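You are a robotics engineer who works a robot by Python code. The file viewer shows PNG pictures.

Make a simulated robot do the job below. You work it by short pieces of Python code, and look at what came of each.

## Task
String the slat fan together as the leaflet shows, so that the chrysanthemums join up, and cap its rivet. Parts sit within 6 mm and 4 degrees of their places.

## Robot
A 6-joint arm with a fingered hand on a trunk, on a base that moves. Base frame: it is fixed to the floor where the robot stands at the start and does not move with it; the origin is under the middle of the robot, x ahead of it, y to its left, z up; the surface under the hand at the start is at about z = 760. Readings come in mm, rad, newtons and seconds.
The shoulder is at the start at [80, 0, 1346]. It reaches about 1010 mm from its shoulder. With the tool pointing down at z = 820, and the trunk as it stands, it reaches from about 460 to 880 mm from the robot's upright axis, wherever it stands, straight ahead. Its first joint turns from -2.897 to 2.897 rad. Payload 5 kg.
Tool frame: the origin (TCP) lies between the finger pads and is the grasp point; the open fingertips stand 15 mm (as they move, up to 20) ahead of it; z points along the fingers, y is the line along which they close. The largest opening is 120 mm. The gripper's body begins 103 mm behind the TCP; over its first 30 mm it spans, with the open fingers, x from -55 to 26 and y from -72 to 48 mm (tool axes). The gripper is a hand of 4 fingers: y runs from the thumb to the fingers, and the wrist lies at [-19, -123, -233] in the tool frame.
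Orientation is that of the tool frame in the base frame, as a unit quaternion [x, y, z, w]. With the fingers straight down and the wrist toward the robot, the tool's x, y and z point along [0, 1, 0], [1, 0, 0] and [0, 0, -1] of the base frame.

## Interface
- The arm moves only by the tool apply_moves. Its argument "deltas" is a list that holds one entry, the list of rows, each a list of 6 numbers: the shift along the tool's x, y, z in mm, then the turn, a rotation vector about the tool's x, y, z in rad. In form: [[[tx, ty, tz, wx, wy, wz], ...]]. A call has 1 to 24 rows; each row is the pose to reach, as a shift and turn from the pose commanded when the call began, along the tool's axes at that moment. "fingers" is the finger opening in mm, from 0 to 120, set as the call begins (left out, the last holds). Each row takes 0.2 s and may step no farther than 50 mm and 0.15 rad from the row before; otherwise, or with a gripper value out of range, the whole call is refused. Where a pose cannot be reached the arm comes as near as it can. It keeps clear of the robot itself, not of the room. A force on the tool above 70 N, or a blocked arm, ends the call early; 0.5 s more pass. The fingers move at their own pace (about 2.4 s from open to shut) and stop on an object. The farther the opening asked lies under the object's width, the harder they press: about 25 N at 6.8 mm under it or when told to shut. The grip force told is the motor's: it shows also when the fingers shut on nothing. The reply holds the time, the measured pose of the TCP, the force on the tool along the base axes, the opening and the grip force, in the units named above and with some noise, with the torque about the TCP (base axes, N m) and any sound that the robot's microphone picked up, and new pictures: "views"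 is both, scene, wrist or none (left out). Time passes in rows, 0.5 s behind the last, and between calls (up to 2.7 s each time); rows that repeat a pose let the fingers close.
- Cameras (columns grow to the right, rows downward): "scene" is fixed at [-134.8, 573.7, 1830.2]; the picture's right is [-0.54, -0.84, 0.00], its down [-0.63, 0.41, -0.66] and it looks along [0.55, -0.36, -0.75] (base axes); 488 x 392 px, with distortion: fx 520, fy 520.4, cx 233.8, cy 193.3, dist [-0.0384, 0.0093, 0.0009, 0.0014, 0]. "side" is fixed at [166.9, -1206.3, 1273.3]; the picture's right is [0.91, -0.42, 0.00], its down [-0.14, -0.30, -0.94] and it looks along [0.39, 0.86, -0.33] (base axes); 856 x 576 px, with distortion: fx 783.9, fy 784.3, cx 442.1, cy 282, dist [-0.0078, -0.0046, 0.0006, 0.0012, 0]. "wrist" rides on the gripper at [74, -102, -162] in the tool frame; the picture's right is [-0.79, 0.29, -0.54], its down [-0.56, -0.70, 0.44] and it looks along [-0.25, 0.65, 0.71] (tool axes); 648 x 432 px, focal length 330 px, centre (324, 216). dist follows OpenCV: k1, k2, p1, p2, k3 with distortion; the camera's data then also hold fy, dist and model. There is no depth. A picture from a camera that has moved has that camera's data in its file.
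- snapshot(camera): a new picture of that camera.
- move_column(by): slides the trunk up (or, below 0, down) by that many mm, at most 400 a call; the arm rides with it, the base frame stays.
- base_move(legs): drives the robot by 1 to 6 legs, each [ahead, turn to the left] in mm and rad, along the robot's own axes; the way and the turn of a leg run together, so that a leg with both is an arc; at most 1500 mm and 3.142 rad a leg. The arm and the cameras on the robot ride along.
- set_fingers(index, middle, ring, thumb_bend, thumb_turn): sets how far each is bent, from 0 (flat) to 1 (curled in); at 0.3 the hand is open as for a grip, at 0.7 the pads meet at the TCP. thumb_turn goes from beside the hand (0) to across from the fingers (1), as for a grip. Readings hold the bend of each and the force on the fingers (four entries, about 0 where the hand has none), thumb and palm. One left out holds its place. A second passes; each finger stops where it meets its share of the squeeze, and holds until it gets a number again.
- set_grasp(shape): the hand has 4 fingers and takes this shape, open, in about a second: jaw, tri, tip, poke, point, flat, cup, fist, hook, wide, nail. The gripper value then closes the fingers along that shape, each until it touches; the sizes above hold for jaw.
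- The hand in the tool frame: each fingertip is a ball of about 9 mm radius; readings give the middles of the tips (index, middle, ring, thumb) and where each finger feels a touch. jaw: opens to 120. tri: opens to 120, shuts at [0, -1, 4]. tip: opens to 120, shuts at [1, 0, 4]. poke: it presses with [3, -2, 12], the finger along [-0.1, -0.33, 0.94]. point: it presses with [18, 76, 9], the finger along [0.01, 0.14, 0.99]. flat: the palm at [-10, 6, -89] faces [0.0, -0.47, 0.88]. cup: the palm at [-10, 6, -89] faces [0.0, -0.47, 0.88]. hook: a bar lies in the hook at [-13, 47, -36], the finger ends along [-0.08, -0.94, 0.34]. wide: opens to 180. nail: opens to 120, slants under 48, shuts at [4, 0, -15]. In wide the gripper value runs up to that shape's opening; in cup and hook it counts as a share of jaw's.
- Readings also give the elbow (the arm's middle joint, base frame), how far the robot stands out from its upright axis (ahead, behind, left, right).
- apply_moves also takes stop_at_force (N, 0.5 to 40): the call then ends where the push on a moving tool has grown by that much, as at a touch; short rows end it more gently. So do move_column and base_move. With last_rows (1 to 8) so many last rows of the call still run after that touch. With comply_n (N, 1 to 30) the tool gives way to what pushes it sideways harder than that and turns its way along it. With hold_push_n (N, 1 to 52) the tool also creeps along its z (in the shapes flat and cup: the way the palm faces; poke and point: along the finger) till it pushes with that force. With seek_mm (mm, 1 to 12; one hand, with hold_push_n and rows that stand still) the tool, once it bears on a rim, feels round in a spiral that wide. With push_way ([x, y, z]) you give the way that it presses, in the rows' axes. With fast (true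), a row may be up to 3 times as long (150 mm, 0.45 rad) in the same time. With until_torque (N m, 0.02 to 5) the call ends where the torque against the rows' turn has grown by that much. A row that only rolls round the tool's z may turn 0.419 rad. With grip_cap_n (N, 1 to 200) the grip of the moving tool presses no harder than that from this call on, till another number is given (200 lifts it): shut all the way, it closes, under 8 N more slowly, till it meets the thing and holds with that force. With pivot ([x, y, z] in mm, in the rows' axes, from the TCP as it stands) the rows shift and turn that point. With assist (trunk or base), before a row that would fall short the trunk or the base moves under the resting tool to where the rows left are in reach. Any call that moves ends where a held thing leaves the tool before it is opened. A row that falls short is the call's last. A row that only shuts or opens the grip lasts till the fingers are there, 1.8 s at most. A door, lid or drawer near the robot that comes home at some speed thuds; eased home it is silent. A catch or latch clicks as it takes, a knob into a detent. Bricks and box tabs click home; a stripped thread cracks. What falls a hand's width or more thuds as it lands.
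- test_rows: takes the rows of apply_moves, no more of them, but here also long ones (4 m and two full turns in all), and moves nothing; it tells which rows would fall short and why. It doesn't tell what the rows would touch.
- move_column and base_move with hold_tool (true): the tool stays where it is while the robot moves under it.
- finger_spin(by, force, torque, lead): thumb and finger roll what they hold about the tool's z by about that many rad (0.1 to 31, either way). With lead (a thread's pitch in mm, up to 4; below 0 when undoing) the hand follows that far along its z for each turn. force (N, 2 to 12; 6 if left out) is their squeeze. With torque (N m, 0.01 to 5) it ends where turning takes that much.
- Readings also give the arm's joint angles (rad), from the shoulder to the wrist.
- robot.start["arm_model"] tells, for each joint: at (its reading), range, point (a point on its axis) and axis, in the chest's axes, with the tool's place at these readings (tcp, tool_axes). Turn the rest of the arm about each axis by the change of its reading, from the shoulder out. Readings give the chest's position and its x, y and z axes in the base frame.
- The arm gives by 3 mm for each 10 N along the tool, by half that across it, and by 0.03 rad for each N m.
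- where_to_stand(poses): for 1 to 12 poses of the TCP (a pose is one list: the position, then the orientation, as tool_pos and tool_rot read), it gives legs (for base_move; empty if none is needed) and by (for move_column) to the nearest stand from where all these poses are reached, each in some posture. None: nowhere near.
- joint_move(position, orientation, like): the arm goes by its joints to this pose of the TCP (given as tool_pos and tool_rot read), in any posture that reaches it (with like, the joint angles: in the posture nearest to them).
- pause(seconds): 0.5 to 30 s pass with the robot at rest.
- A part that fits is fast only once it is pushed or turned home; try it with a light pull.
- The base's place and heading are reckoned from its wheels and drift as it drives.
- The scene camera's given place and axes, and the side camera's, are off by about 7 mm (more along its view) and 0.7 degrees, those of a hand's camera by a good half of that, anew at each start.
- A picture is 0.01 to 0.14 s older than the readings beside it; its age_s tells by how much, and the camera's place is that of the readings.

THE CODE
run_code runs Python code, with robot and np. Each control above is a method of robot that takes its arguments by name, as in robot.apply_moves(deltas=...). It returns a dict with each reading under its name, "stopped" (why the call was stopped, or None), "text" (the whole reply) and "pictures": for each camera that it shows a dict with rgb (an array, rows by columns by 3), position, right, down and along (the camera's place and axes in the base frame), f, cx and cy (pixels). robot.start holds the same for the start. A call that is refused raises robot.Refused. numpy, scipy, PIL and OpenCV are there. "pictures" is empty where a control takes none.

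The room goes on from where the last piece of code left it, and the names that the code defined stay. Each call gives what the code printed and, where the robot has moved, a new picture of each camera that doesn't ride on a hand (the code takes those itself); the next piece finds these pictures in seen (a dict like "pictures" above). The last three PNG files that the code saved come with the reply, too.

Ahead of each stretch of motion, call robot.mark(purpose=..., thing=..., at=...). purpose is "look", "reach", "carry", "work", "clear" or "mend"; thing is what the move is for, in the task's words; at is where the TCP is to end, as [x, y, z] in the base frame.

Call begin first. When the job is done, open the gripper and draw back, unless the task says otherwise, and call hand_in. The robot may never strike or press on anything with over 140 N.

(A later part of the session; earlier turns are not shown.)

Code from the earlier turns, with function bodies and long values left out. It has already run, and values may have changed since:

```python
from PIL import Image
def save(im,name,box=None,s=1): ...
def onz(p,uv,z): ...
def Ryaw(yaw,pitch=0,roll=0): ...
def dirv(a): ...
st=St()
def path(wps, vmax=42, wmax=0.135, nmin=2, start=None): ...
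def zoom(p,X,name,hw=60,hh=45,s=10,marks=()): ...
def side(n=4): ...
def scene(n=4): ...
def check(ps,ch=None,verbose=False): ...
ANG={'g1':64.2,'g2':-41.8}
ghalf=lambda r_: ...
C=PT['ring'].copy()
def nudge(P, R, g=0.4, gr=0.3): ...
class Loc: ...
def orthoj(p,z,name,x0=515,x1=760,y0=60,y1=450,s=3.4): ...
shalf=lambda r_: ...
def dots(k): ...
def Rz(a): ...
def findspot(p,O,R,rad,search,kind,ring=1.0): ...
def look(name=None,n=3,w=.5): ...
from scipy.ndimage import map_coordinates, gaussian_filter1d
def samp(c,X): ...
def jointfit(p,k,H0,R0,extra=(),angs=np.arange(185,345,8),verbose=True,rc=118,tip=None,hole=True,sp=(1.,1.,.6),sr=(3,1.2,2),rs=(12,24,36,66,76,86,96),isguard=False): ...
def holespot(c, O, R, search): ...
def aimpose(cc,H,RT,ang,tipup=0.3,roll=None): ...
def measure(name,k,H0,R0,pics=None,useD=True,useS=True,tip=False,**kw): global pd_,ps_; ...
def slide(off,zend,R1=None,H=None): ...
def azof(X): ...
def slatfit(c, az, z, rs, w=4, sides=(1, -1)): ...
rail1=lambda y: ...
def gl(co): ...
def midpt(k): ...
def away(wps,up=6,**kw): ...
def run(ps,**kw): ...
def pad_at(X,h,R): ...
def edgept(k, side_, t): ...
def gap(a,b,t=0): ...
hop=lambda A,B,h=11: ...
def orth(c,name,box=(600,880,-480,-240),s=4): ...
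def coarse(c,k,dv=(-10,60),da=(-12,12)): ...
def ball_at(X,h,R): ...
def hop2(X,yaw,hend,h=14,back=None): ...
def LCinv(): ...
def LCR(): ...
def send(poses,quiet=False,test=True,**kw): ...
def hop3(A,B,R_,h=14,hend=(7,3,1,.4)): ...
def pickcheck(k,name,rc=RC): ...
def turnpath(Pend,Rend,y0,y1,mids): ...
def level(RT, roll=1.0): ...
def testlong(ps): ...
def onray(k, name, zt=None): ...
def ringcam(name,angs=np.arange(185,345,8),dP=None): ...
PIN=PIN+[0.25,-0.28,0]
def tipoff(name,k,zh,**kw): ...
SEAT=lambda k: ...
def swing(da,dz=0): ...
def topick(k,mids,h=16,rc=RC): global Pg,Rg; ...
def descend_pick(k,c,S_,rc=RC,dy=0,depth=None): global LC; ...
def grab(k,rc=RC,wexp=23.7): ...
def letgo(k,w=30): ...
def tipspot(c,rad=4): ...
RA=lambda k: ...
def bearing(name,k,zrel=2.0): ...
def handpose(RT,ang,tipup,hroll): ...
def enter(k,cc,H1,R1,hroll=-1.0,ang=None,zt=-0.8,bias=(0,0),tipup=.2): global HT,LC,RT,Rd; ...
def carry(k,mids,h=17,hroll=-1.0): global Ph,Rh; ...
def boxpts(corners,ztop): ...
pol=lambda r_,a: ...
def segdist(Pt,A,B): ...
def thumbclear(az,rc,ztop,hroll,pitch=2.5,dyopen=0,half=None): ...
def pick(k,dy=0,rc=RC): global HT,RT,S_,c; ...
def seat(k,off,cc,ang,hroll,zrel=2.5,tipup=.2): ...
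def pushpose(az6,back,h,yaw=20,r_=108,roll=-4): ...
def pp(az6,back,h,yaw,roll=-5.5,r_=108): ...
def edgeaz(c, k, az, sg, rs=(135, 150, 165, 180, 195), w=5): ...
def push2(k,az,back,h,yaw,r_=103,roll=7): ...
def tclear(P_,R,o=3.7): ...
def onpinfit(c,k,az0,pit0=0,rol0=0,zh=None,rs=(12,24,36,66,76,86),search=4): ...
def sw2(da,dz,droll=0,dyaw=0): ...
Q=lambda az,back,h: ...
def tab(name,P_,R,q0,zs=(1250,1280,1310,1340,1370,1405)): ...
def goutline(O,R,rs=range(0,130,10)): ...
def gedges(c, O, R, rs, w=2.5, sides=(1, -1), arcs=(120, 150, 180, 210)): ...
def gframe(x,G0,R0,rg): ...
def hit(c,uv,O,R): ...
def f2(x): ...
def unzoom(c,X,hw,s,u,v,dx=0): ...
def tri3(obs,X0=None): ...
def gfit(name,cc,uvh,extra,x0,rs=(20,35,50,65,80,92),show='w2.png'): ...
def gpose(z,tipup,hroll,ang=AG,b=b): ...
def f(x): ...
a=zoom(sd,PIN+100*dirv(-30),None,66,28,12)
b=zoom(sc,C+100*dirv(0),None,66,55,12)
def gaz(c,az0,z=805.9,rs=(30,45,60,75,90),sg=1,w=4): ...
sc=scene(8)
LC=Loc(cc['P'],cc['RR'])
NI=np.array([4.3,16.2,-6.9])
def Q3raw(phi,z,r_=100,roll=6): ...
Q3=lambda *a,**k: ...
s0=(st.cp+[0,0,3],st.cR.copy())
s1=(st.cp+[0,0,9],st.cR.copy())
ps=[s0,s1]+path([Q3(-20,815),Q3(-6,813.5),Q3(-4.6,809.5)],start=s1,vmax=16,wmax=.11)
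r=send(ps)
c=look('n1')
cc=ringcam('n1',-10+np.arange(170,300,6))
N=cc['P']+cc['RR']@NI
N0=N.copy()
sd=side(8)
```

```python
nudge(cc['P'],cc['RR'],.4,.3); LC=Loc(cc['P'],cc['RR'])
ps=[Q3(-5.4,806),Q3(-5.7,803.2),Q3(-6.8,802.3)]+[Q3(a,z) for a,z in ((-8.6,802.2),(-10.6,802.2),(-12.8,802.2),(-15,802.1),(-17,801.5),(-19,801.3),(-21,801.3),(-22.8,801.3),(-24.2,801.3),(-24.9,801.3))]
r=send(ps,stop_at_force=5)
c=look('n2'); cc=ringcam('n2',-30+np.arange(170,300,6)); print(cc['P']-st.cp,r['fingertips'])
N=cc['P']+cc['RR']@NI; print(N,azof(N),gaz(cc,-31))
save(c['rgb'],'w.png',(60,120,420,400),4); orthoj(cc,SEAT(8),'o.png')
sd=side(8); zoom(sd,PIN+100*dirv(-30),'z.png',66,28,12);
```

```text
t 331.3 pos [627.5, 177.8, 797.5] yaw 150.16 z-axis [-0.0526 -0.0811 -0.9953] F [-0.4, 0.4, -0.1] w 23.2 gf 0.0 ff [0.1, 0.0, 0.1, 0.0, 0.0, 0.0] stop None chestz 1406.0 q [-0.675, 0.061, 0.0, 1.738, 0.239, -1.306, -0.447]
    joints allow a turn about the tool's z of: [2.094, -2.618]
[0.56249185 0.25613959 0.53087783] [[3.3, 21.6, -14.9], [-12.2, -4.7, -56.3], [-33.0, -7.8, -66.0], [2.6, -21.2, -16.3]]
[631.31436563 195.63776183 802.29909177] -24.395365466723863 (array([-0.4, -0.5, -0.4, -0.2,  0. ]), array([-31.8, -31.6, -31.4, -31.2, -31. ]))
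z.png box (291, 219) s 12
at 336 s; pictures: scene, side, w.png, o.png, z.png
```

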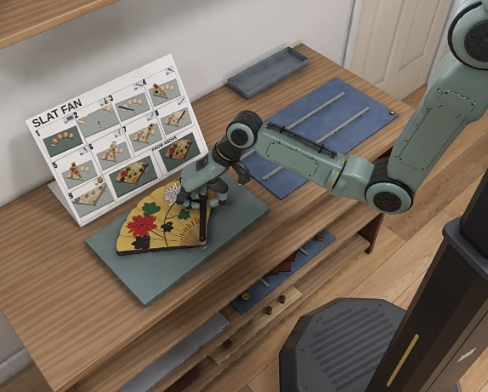

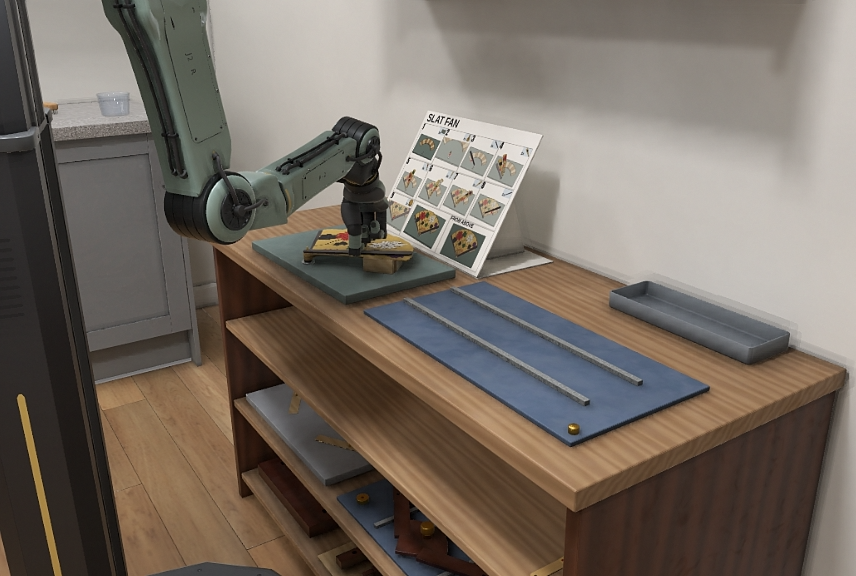

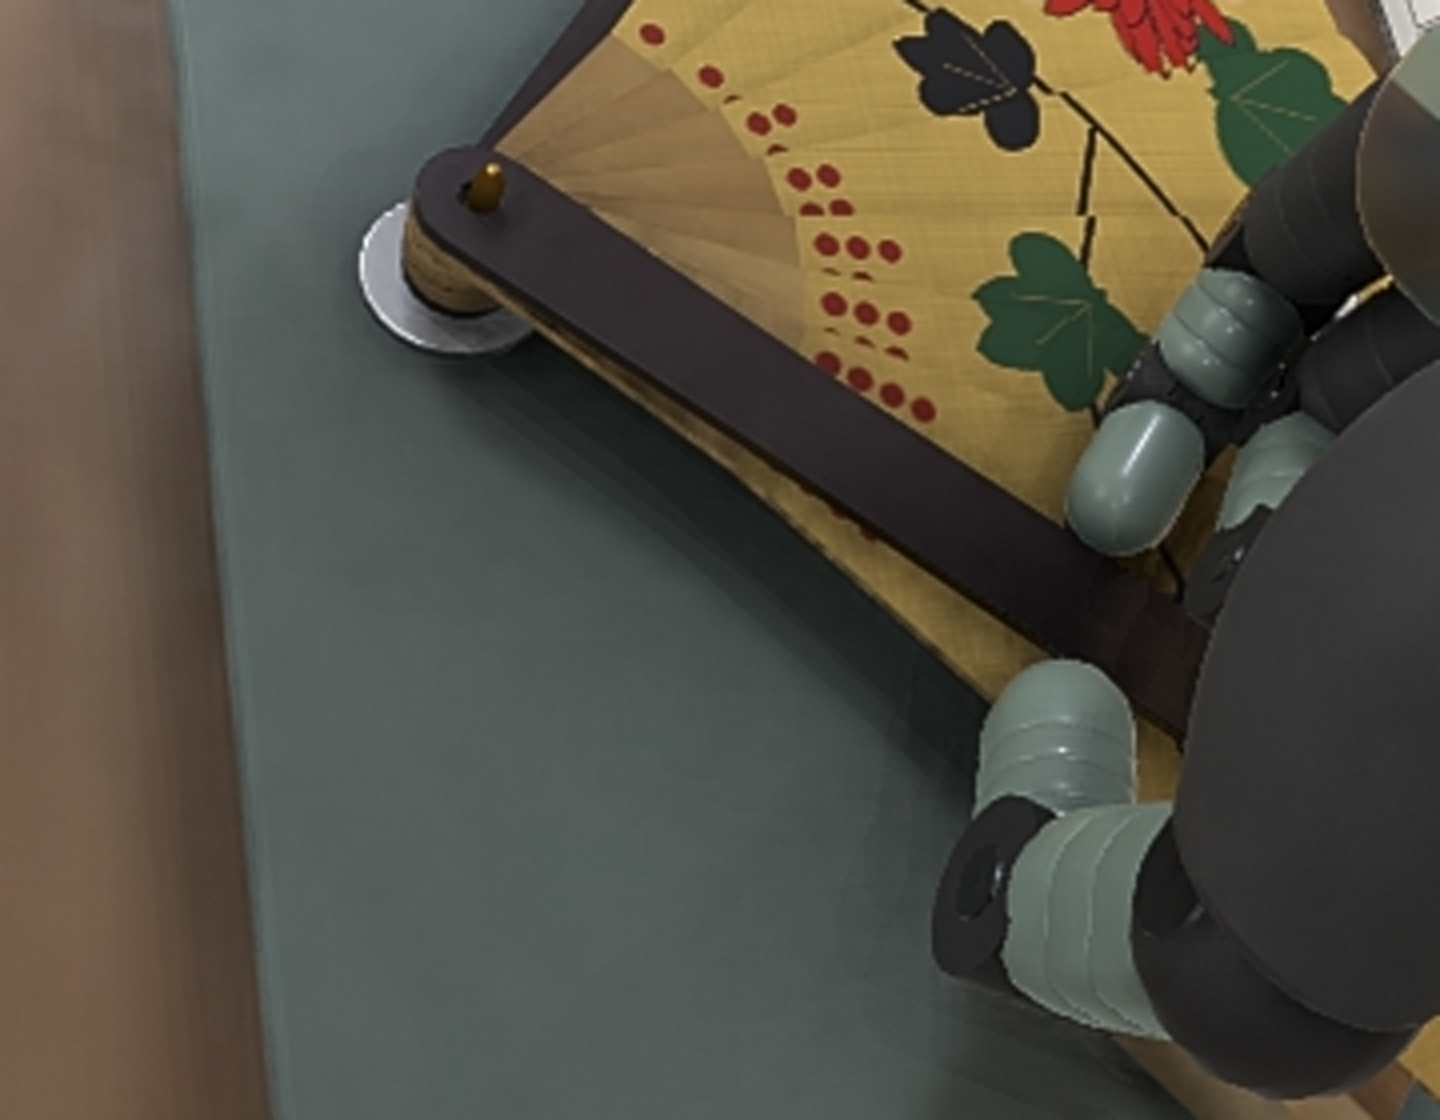

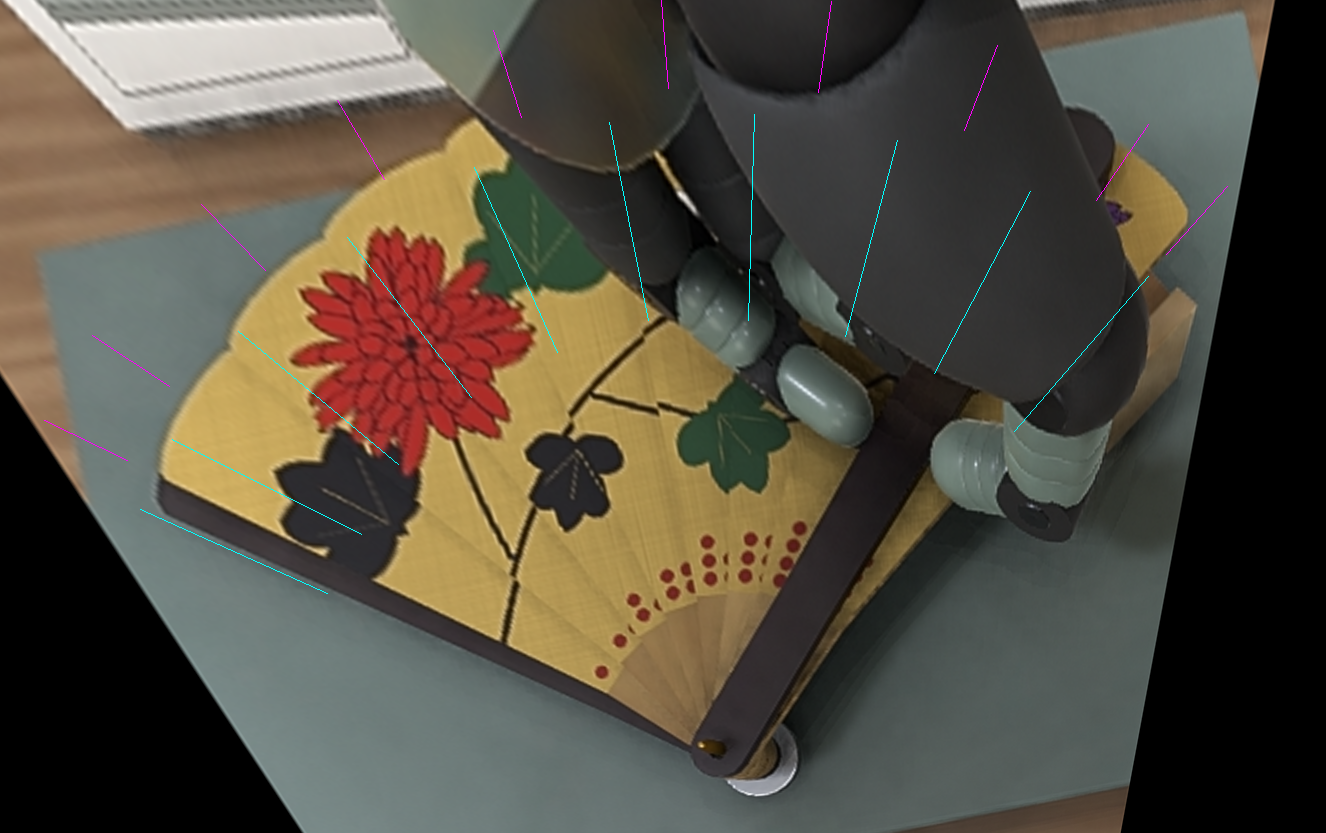

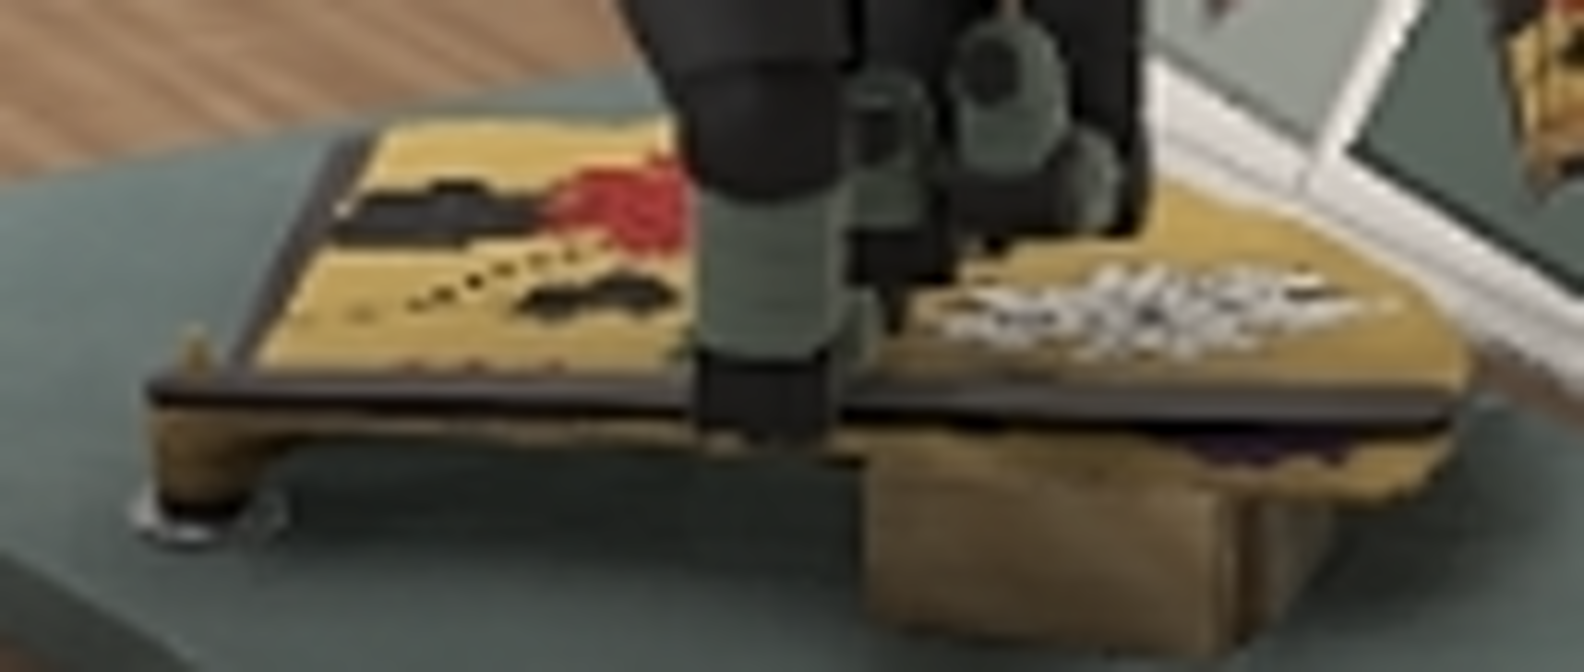

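```python
print(slatfit(cc,-34,SEAT(8),(50,65,80,92,196,200),sides=(-1,)))
ps=[Q3(-25.0,802.6),Q3(-25.6,803.3)]+[Q3(a,803.3) for a in (-27.3,-29.3,-31.3,-33.0,-34.2,-34.8)]
r=send(ps,stop_at_force=5)
c=look('n3'); cc=ringcam('n3',-40+np.arange(170,300,6)); print(cc['P']-st.cp,r['fingertips'])
N=cc['P']+cc['RR']@NI; print(N,azof(N),gaz(cc,-41))
save(c['rgb'],'w.png',(60,120,420,400),4); orthoj(cc,805.9,'o.png')
sd=side(8); zoom(sd,PIN+100*dirv(-30),'z.png',66,28,12);
```

```text
{-1: [-1.6, -1.3, -0.7, -1.1, -0.3, -0.4]}
t 337.6 pos [615.8, 164.4, 799.7] yaw 140.19 z-axis [-0.0658 -0.076  -0.9949] F [0.7, -0.2, 1.2] w 23.2 gf 0.1 ff [0.0, 0.0, 0.0, 0.0, 0.1, 0.0] stop None chestz 1405.9 q [-0.703, -0.003, 0.0, 1.82, 0.133, -1.288, -0.248]
    joints allow a turn about the tool's z of: [1.92, -1.92]
[-0.07331164  0.03990592  0.686639  ] [[3.9, 20.7, -14.9], [-12.2, -4.7, -56.3], [-33.0, -7.8, -66.0], [2.6, -21.2, -16.3]]
[622.05419837 180.49003897 804.38309205] -34.55982514689774 (array([-0.9, -1.3, -1.4, -1.5, -1.5]), array([-42.7, -42.7, -42.3, -42.1, -42. ]))
z.png box (291, 219) s 12
at 338 s; pictures: scene, side, w.png, o.png, z.png
```

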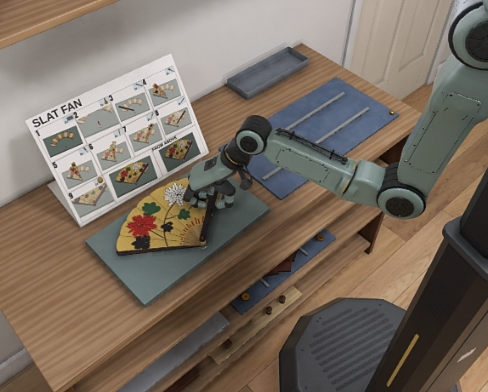

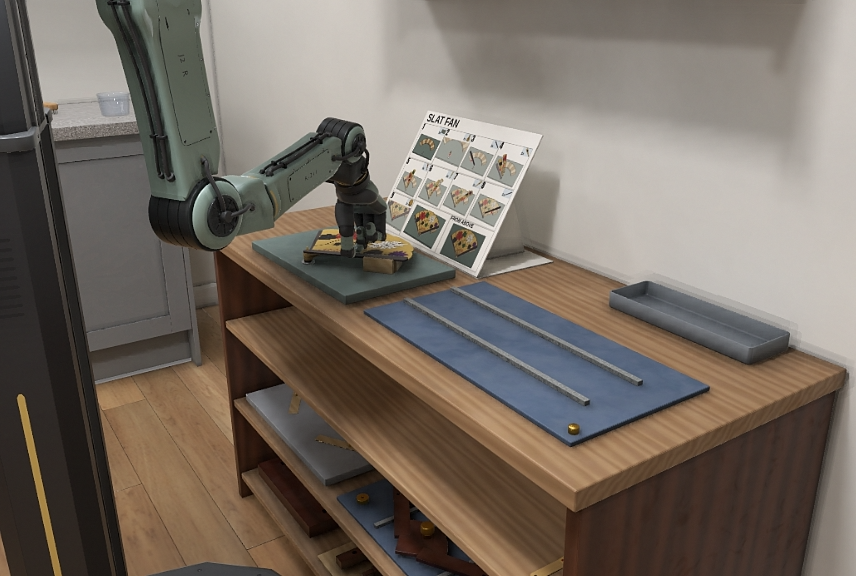

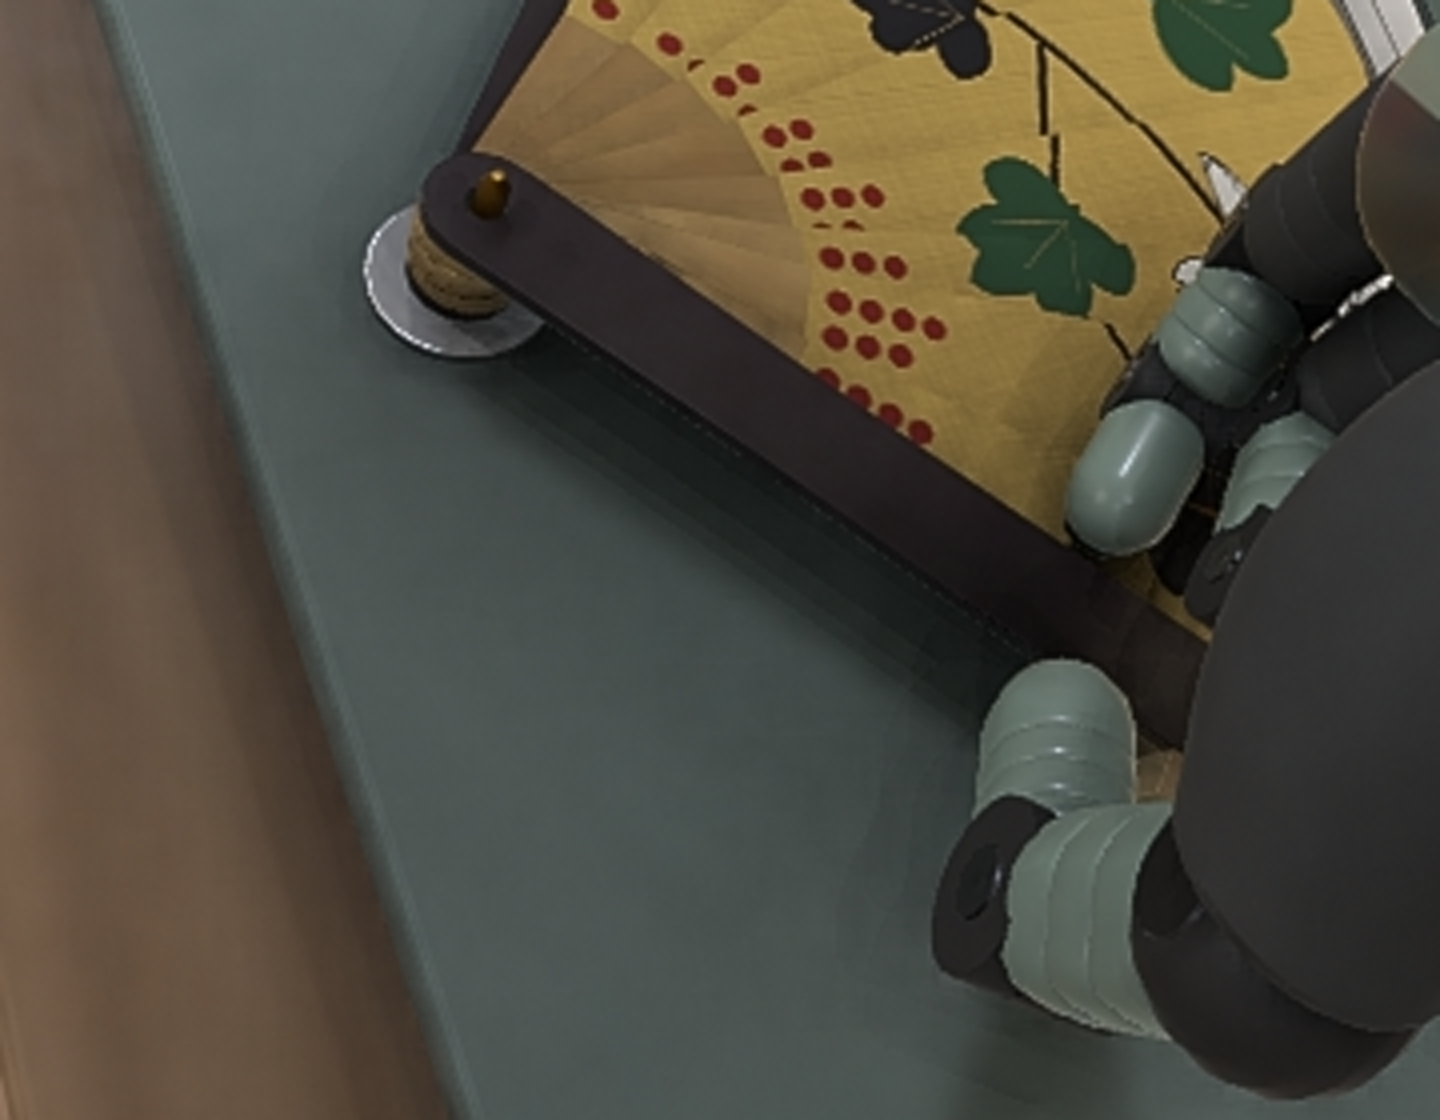

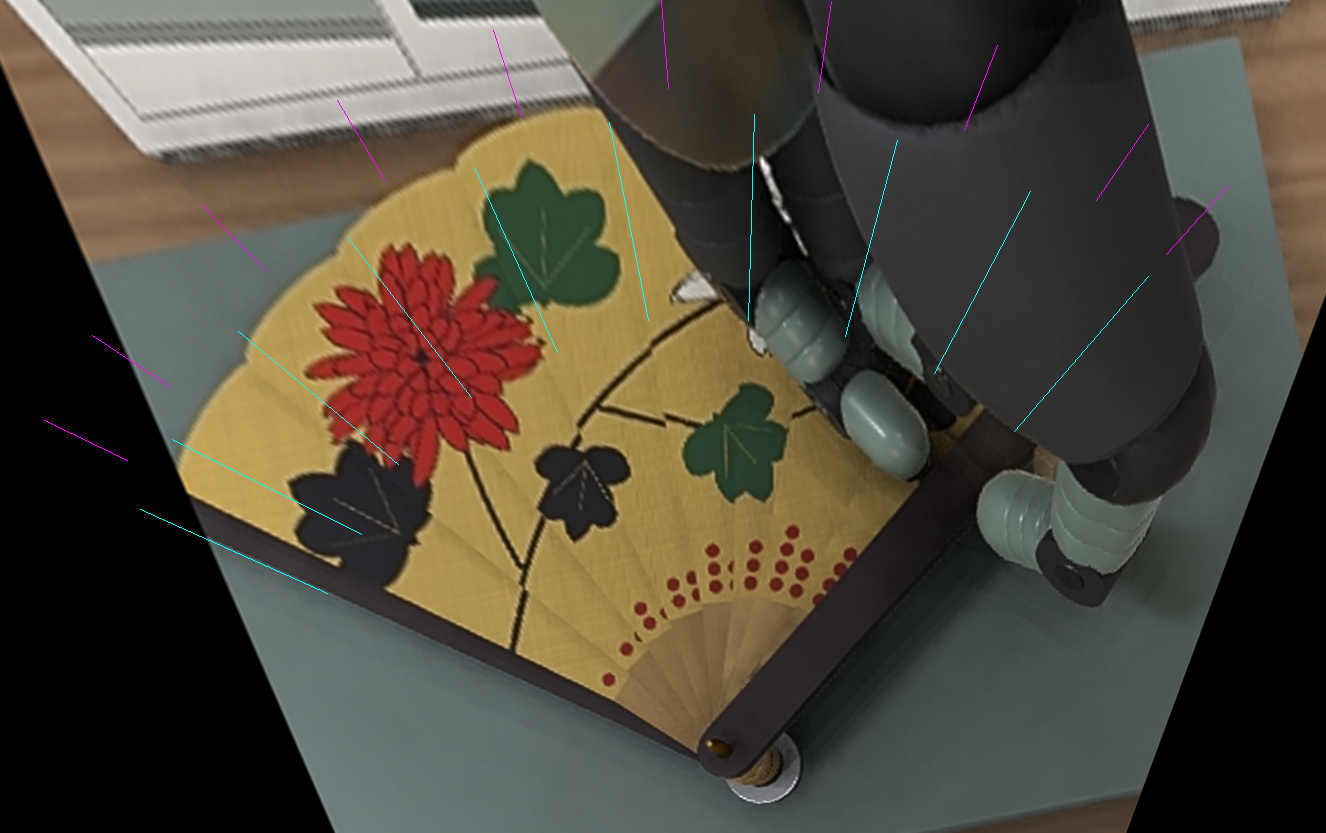

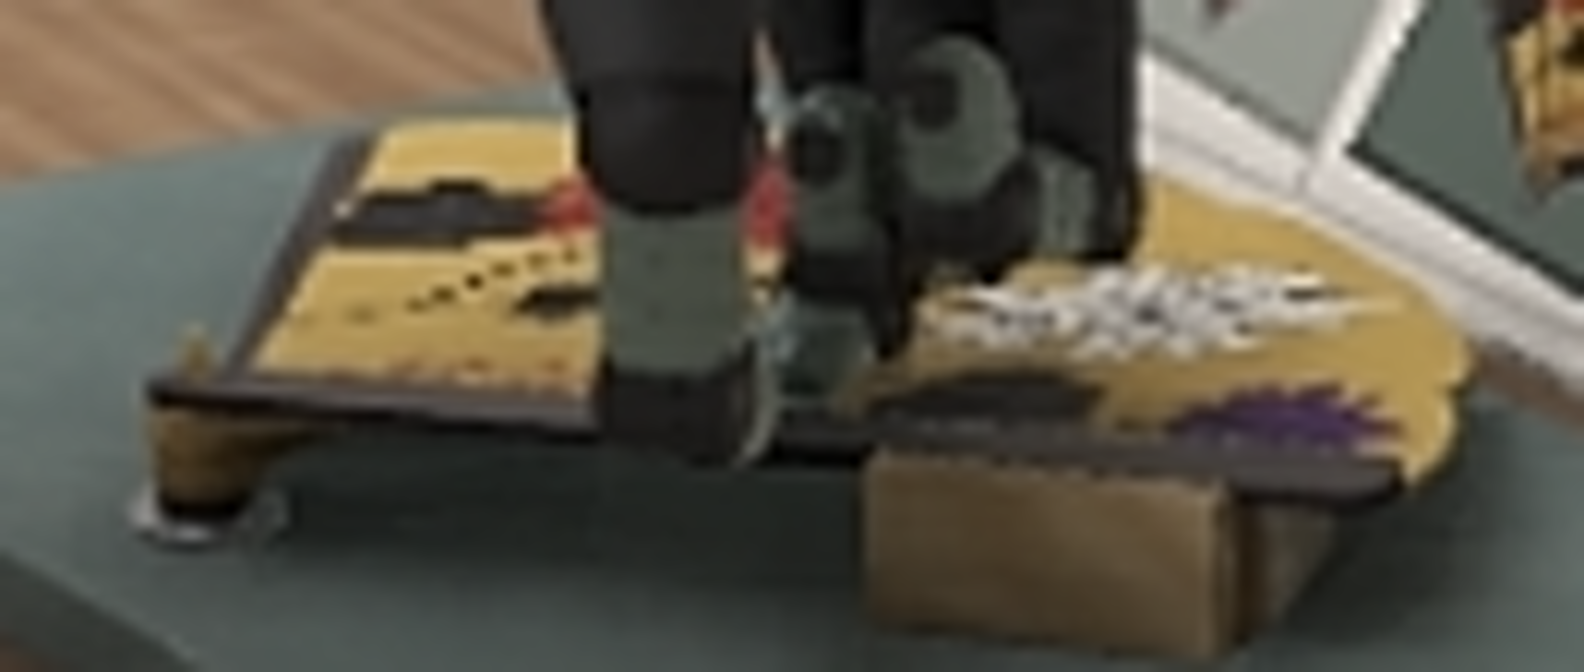

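```python
def dotaz(c,k,az0,span=5):
    # azimuth of a slat on the rivet from whichever of its dots are in full view
    out=[]
    best=max((sum(redness(c,np.r_[PIN[:2],SEAT(k)]+Rz(a)@d) for d in dots(k) if d[1]>=-.1),a) for a in np.arange(az0-span,az0+span,.25))[1]
    O=np.r_[PIN[:2],SEAT(k)]; R=Rz(best)
    for d in dots(k):
        f=findspot(c,O+R@d,R,2.0,1.5,'red',1.0)
        if f and f[1]>.88:
            X=onz(c,f[0],SEAT(k))-O; out.append(np.degrees(np.arctan2(X[1],X[0])-np.arctan2(d[1],d[0])))
    return round(best,1),np.round(out,1)
def redness(c,X):
    s=samp(c,np.array([X+[dx,dy,0] for dx,dy in ((0,0),(1,0),(-1,0),(0,1),(0,-1))])); return float(np.mean(s[:,0]/(s[:,1]+5)>1.8))
for nm,a0 in (('s8k',-33),('n2',-30),('n3',-40)):
    c_=ringcam(nm,a0+np.arange(170,300,6)); print(nm)
    for k in range(1,9): print('  ',k,round(ANG[k],1),dotaz(c_,k,ANG[k]+1,3.5))
```

```text
s8k
   1 56.8 (np.float64(57.0), array([57.7]))
   2 43.8 (np.float64(45.6), array([45.]))
   3 30.8 (np.float64(33.0), array([32.6, 32.5]))
   4 17.8 (np.float64(19.8), array([19.2, 19.2, 19.6]))
   5 4.8 (np.float64(5.3), array([4.8, 4.8, 4.8]))
   6 -8.2 (np.float64(-7.2), array([-7.8, -7.8, -7.8]))
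   7 -21.2 (np.float64(-20.2), array([-20.6, -20.6, -20.6, -20.5]))
   8 -34.2 (np.float64(-33.0), array([-33.6, -33.5, -33.5, -33.5, -33.5, -33.5, -33.5, -33.4]))
n2
   1 56.8 (np.float64(58.8), array([57.8]))
   2 43.8 (np.float64(45.3), array([45.1]))
   3 30.8 (np.float64(33.3), array([32.7, 32.7]))
   4 17.8 (np.float64(20.0), array([19.5, 19.4, 19.8]))
   5 4.8 (np.float64(5.5), array([5.1, 5.1, 5. ]))
   6 -8.2 (np.float64(-7.2), array([-7.7, -7.7, -7.8]))
   7 -21.2 (np.float64(-20.0), array([-20.5, -20.5]))
   8 -34.2 (np.float64(-30.0), array([], dtype=float64))
n3
   1 56.8 (np.float64(58.6), array([57.6]))
   2 43.8 (np.float64(45.3), array([45.1]))
   3 30.8 (np.float64(33.3), array([32.7, 32.6]))
   4 17.8 (np.float64(20.0), array([19.5, 19.5, 19.9]))
   5 4.8 (np.float64(5.8), array([5.2, 5.2, 5.1]))
   6 -8.2 (np.float64(-7.2), array([-7.7, -7.8, -7.8]))
   7 -21.2 (np.float64(-17.0), array([-17.4, -17.4, -17.4, -17.5, -17.4, -17.4, -17.4]))
   8 -34.2 (np.float64(-33.4), array([], dtype=float64))
at 338 s; pictures: none, as the robot has not moved
```

```python
Q4=lambda ph,z,ro=7.5: Q3(ph,z,r_=103,roll=ro)
robot.mark(purpose='mend',thing='slat 7',at=Q4(-12.6,799)[0].tolist())
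s0=Q3(-33.9,804.6); 
ps=[s0]+path([Q3(-30,809.5),Q4(-14,808.5),Q4(-7.4,804.5)],start=s0,vmax=14,wmax=.11)+[Q4(-7.1,801.4),Q4(-7.1,799.7),Q4(-7.1,799.0)]
print(len(ps),[round(float((q[0]+q[1]@[2.6,-21.2,-16.3])[2]-9),1) for q in ps],tclear(*Q4(-12.8,798.6),0)); check(ps)
r=send(ps)
c=look('n4'); cc=ringcam('n4',-10+np.arange(170,300,6)); print(cc['P']-st.cp,r['fingertips'])
N=cc['P']+cc['RR']@NI; print(N,azof(N),'ball z read',(st.p+st.R@np.array(r['fingertips'][0]))[2],dotaz(cc,7,-18,3.5),dotaz(cc,6,-8,3))
O_=np.r_[PIN[:2],SEAT(7)]; zoom(cc,N-30*dirv(-10),'w.png',130,90,6,marks=[N]+[O_+Rz(-17.4)@[r_,shalf(r_),0] for r_ in (60,70,80,90,100,110,120)]);
```

```text
10 [809.2, 812.7, 814.1, 814.2, 814.0, 811.9, 810.0, 806.9, 805.2, 804.5] {'stop': 4.7, 's9': 9.3, 's8': 10.6}
max err 0.0 qmin [-0.7   0.01  1.56  0.14 -1.4  -0.76] qmax [-0.67  0.2   1.81  0.35 -1.29 -0.26]
t 340.2 pos [643.4, 206.9, 796.2] yaw 167.67 z-axis [-0.0311 -0.1212 -0.9921] F [2.3, -0.7, 2.9] w 23.2 gf 0.1 ff [0.0, 0.0, 0.0, 0.0, 0.0, 0.0] stop None chestz 1406.0 q [-0.67, 0.202, 0.0, 1.564, 0.358, -1.386, -0.754]
    joints allow a turn about the tool's z of: [2.967, -1.571]
[0.16311176 0.16882956 1.3175059 ] [[4.1, 21.2, -14.5], [-12.2, -4.7, -56.3], [-33.0, -7.8, -66.0], [2.6, -21.2, -16.3]]
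[642.48119132 224.94228764 800.75247417] -6.770142153651023 ball z read 807.9548422213285 (np.float64(-16.8), array([-17.2, -17.1, -17.2, -17.3, -17.2, -17.3, -17.3])) (np.float64(-6.8), array([-7.1, -7.2, -7.2]))
w.png box (161, 140) s 6
at 341 s; pictures: scene, side, w.png
```

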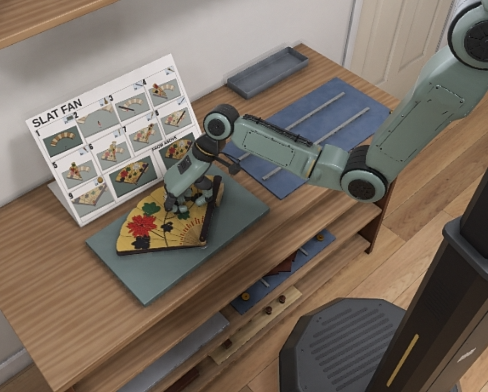

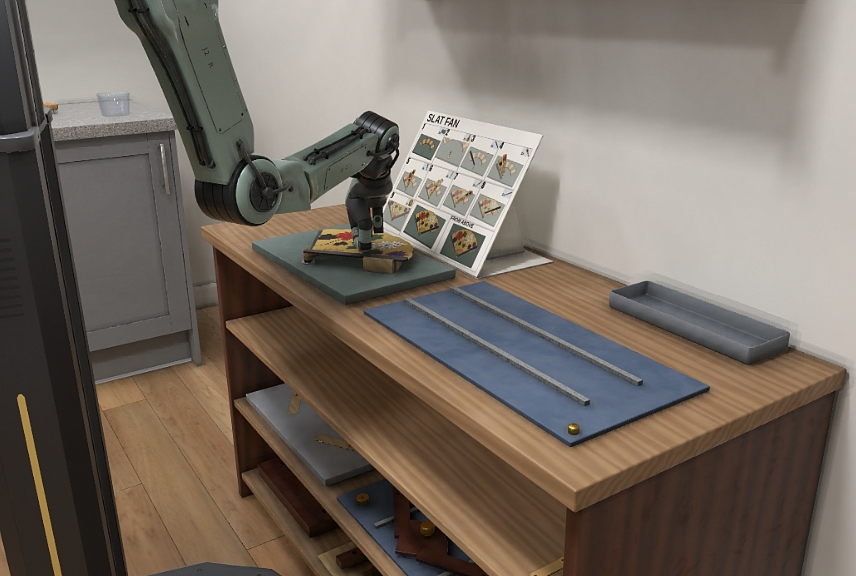

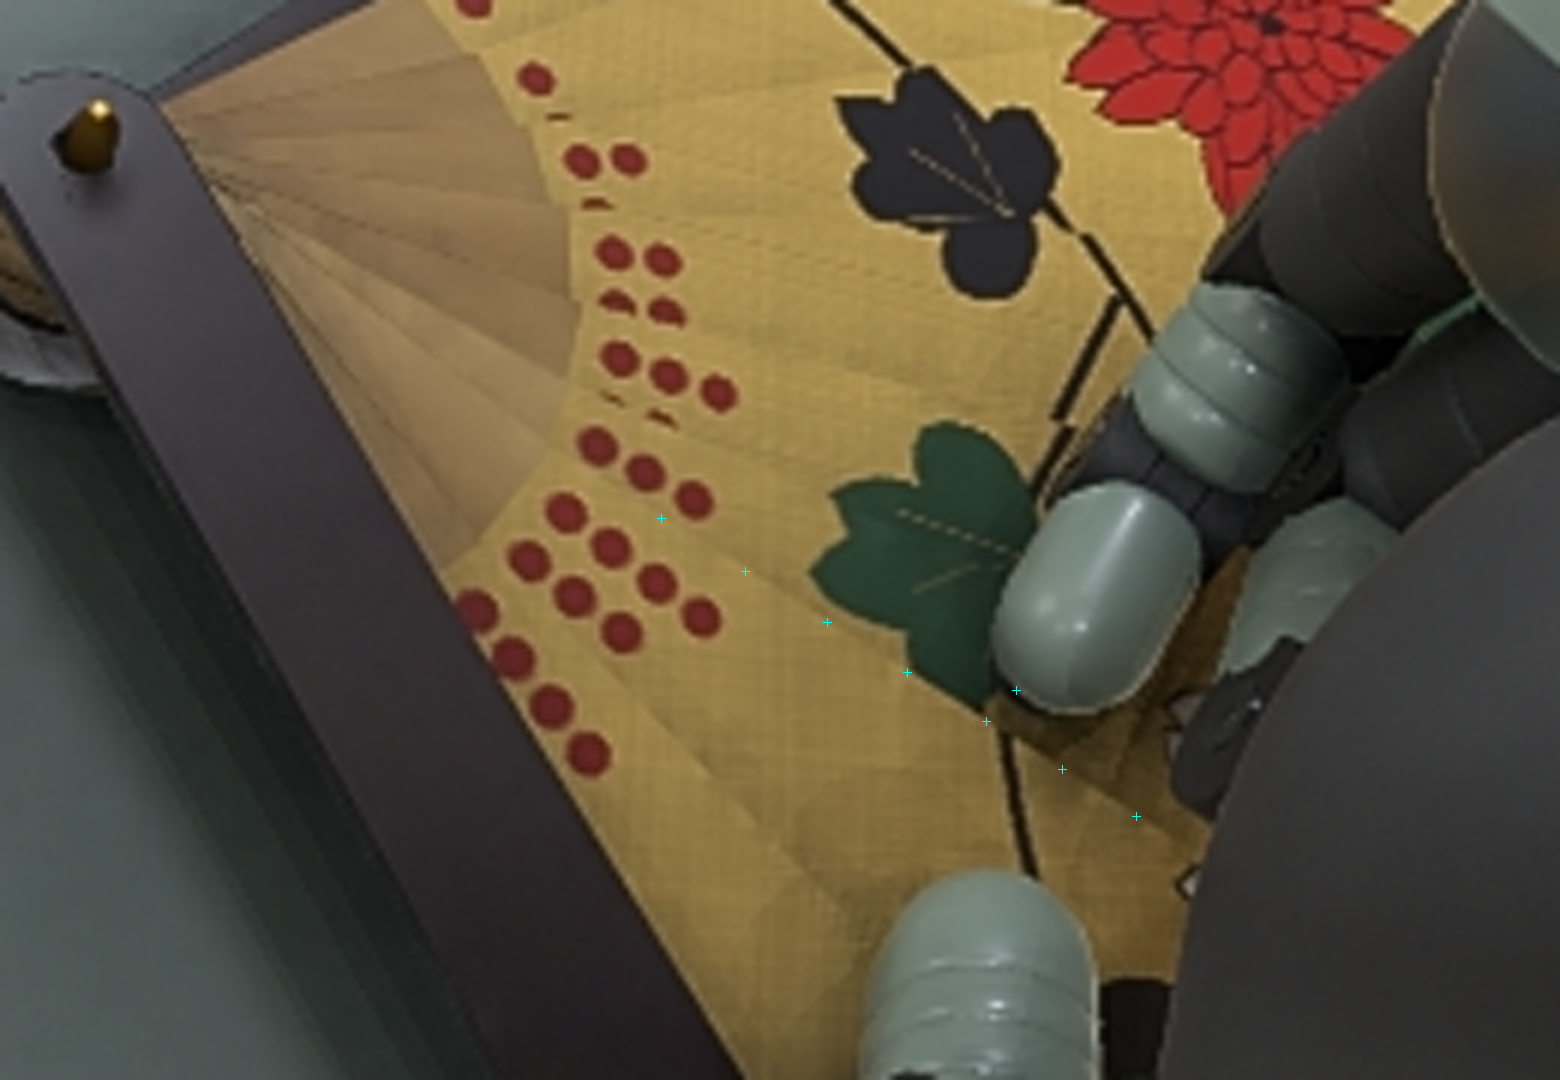

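```python
ps=[Q4(-7.8,798.55),Q4(-9.0,798.45),Q4(-10.3,798.45),Q4(-11.5,798.45),Q4(-12.3,798.45),Q4(-12.7,798.45)]
r=send(ps,stop_at_force=5)
c=look('n5'); cc=ringcam('n5',-10+np.arange(170,300,6)); print(cc['P']-st.cp,r['fingertips'])
N=cc['P']+cc['RR']@NI; print(N,azof(N),'ball z read',(st.p+st.R@np.array(r['fingertips'][0]))[2])
for k in range(1,9): print('  ',k,round(ANG[k],1),dotaz(cc,k,ANG[k]+1,3.5))
print(gaz(cc,-42)); save(c['rgb'],'w.png',(60,120,420,400),4)
```

```text
t 343.1 pos [641.6, 201.4, 795.4] yaw 163.99 z-axis [-0.0328 -0.1184 -0.9924] F [0.4, 0.2, 1.6] w 23.1 gf 0.1 ff [0.1, 0.0, 0.0, 0.0, 0.0, 0.1] stop stopped in row 5: the force on the tool changed by as much as was asked; the commanded pose now lies on the row's line, as far along as the tool got chestz 1405.9 q [-0.67, 0.173, 0.0, 1.6, 0.332, -1.368, -0.693]
    joints allow a turn about the tool's z of: [2.967, -1.745]
    stopped in row 5: the force on the tool changed by as much as was asked; the commanded pose now lies on the row's line, as far along as the tool got
[-0.33603278  0.10117129  0.43415616] [[4.7, 20.0, -15.0], [-12.2, -4.7, -56.3], [-33.0, -7.8, -66.0], [2.6, -21.2, -16.3]]
[641.79124832 218.95565322 800.69245168] -10.105800789305537 ball z read 807.823912934701
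   1 56.8 (np.float64(58.8), array([], dtype=float64))
   2 43.8 (np.float64(45.6), array([45.3]))
   3 30.8 (np.float64(33.8), array([33.2, 33.2]))
   4 17.8 (np.float64(20.8), array([20.2, 20.2, 20.5]))
   5 4.8 (np.float64(6.0), array([5.7, 5.6, 5.5]))
   6 -8.2 (np.float64(-5.7), array([-6.1, -6.2, -6.2]))
   7 -21.2 (np.float64(-19.2), array([-19.8, -19.8, -19.8, -19.8]))
   8 -34.2 (np.float64(-32.7), array([-33.3, -33.4]))
(array([-0.2, -0.3, -0.2,  0. ,  0.1]), array([-42.4, -42.4, -42.2, -42. , -41.9]))
at 344 s; pictures: scene, side, w.png
```

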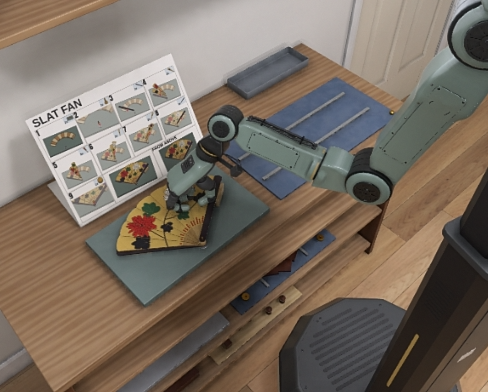

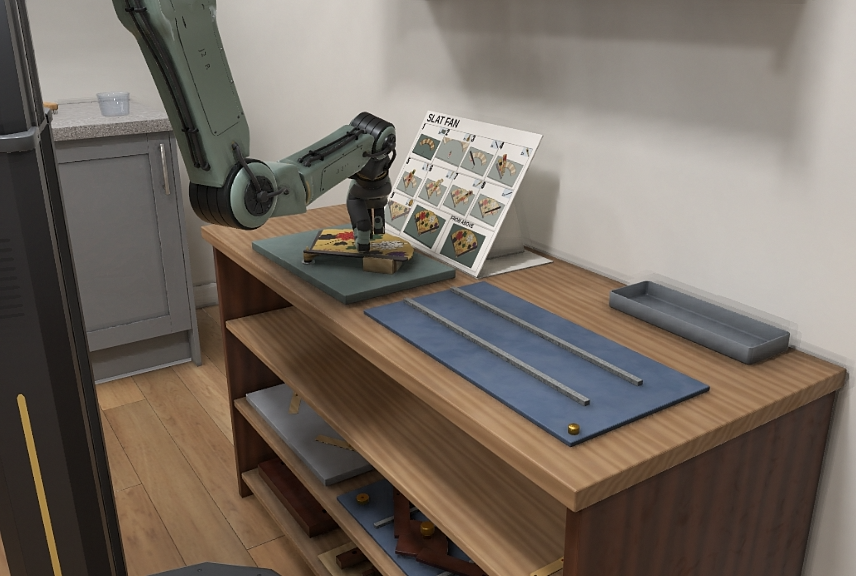

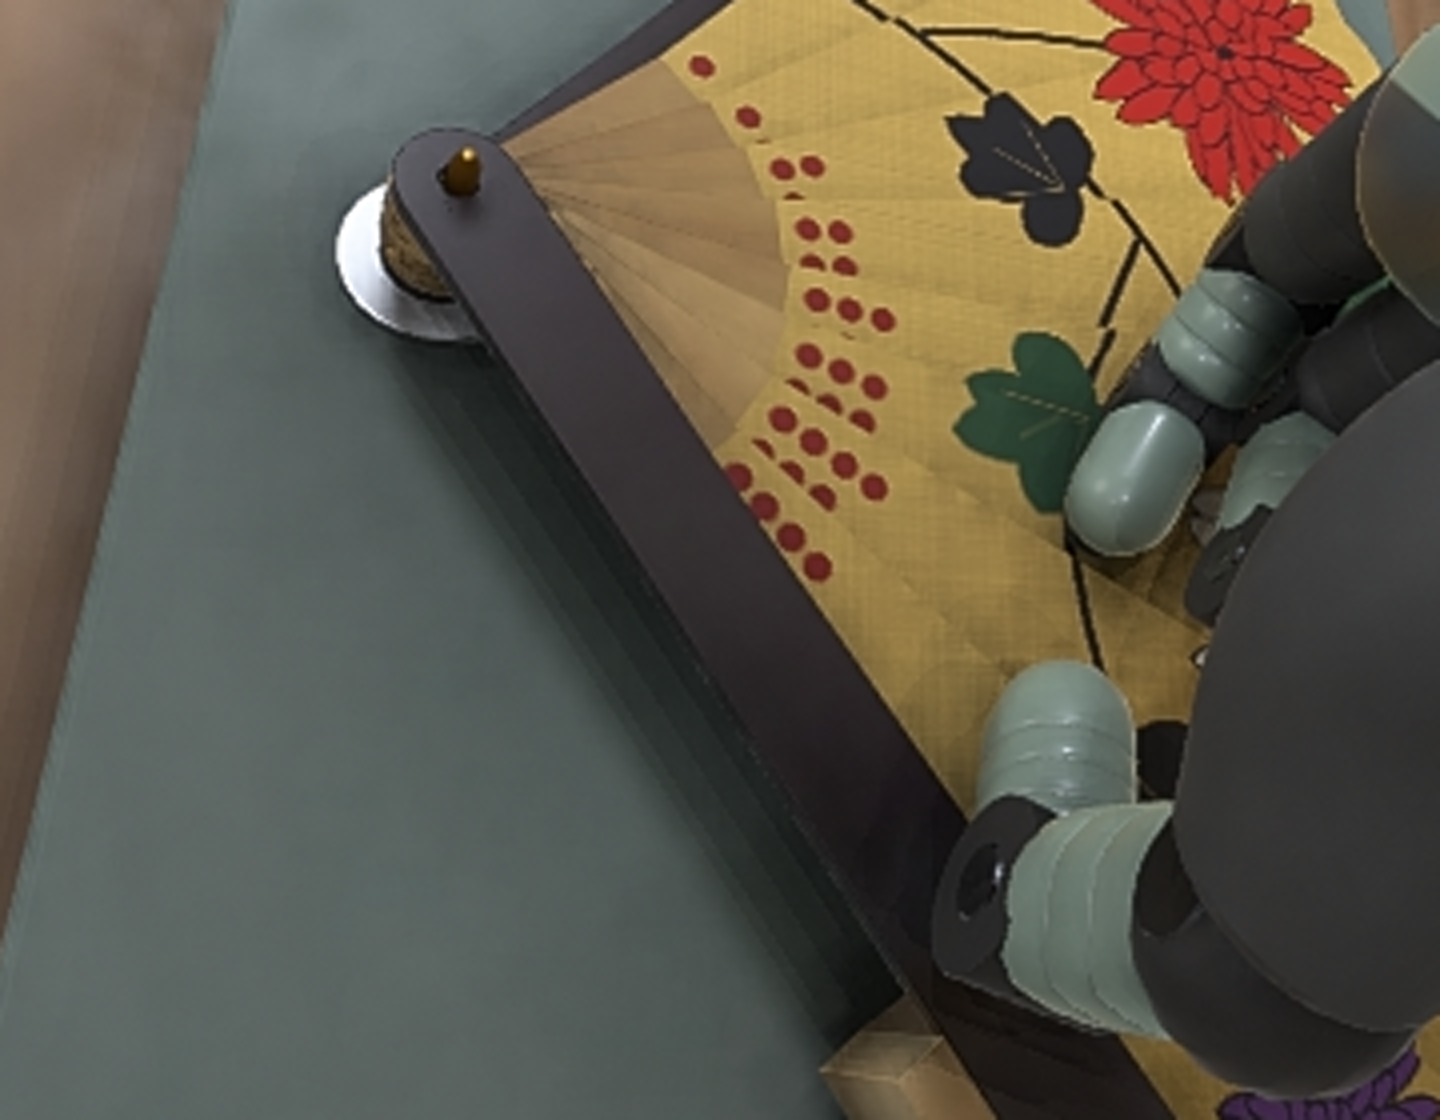

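```python
r=send([swing(-.5,-.25),swing(-1.3,-.25),swing(-1.8,-.25),swing(-2.0,-.25)])
c=look('n6'); cc=ringcam('n6',-10+np.arange(170,300,6)); print(cc['P']-st.cp,r['fingertips'])
N=cc['P']+cc['RR']@NI; print(N,azof(N),'ball z read',(st.p+st.R@np.array(r['fingertips'][0]))[2])
for k in range(3,9): print('  ',k,round(ANG[k],1),dotaz(cc,k,ANG[k]+1,3.5))
print(gaz(cc,-42)); save(c['rgb'],'w.png',(60,120,420,400),4)
sc=scene(8)
for k in range(1,7): print(k,round(ANG[k],1),np.round(edgeaz(sc,k,ANG[k]+.8,1,rs=(110,135,160,175,190),w=5),1))
```

```text
t 347.5 pos [641.7, 197.9, 795.3] yaw 161.54 z-axis [-0.0409 -0.1147 -0.9926] F [0.3, -1.1, 2.2] w 23.2 gf 0.0 ff [0.2, 0.0, 0.0, 0.1, 0.1, 0.1] stop None chestz 1405.9 q [-0.668, 0.161, 0.0, 1.616, 0.318, -1.358, -0.651]
    joints allow a turn about the tool's z of: [2.967, -1.92]
[0.1526196  0.5986337  0.27093885] [[4.7, 20.0, -15.0], [-12.2, -4.7, -56.3], [-33.0, -7.8, -66.0], [2.6, -21.2, -16.3]]
[641.7040054  215.88647612 800.30838208] -11.77804452060083 ball z read 807.7644278502439
   3 30.8 (np.float64(34.3), array([33.7, 33.7]))
   4 17.8 (np.float64(21.3), array([20.8, 20.7, 21. ]))
   5 4.8 (np.float64(6.5), array([6.6, 6. , 6.4, 5.2, 6.2]))
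   6 -8.2 (np.float64(-8.5), array([-9.3, -8.6, -8.1]))
   7 -21.2 (np.float64(-20.2), array([-20.8, -20.7, -20.7, -20.7]))
   8 -34.2 (np.float64(-33.0), array([-33.5]))
(array([0.2, 0.1, 0.2, 0.4, 0.5]), array([-41.6, -41.9, -41.8, -41.7, -41.7]))
1 56.8 [59.2 59.2 58.7 58.7 58.4]
2 43.8 [45.3 46.7 46.2 43.  45. ]
3 30.8 [29.  31.3 32.3 30.7 33.1]
4 17.8 [21.2 20.  16.8 18.4 17.1]
5 4.8 [3.  3.5 5.5 5.4 5.4]
6 -8.2 [-8.3 -5.3 -7.6 -9.  -6.5]
at 348 s; pictures: scene, side, w.png
```

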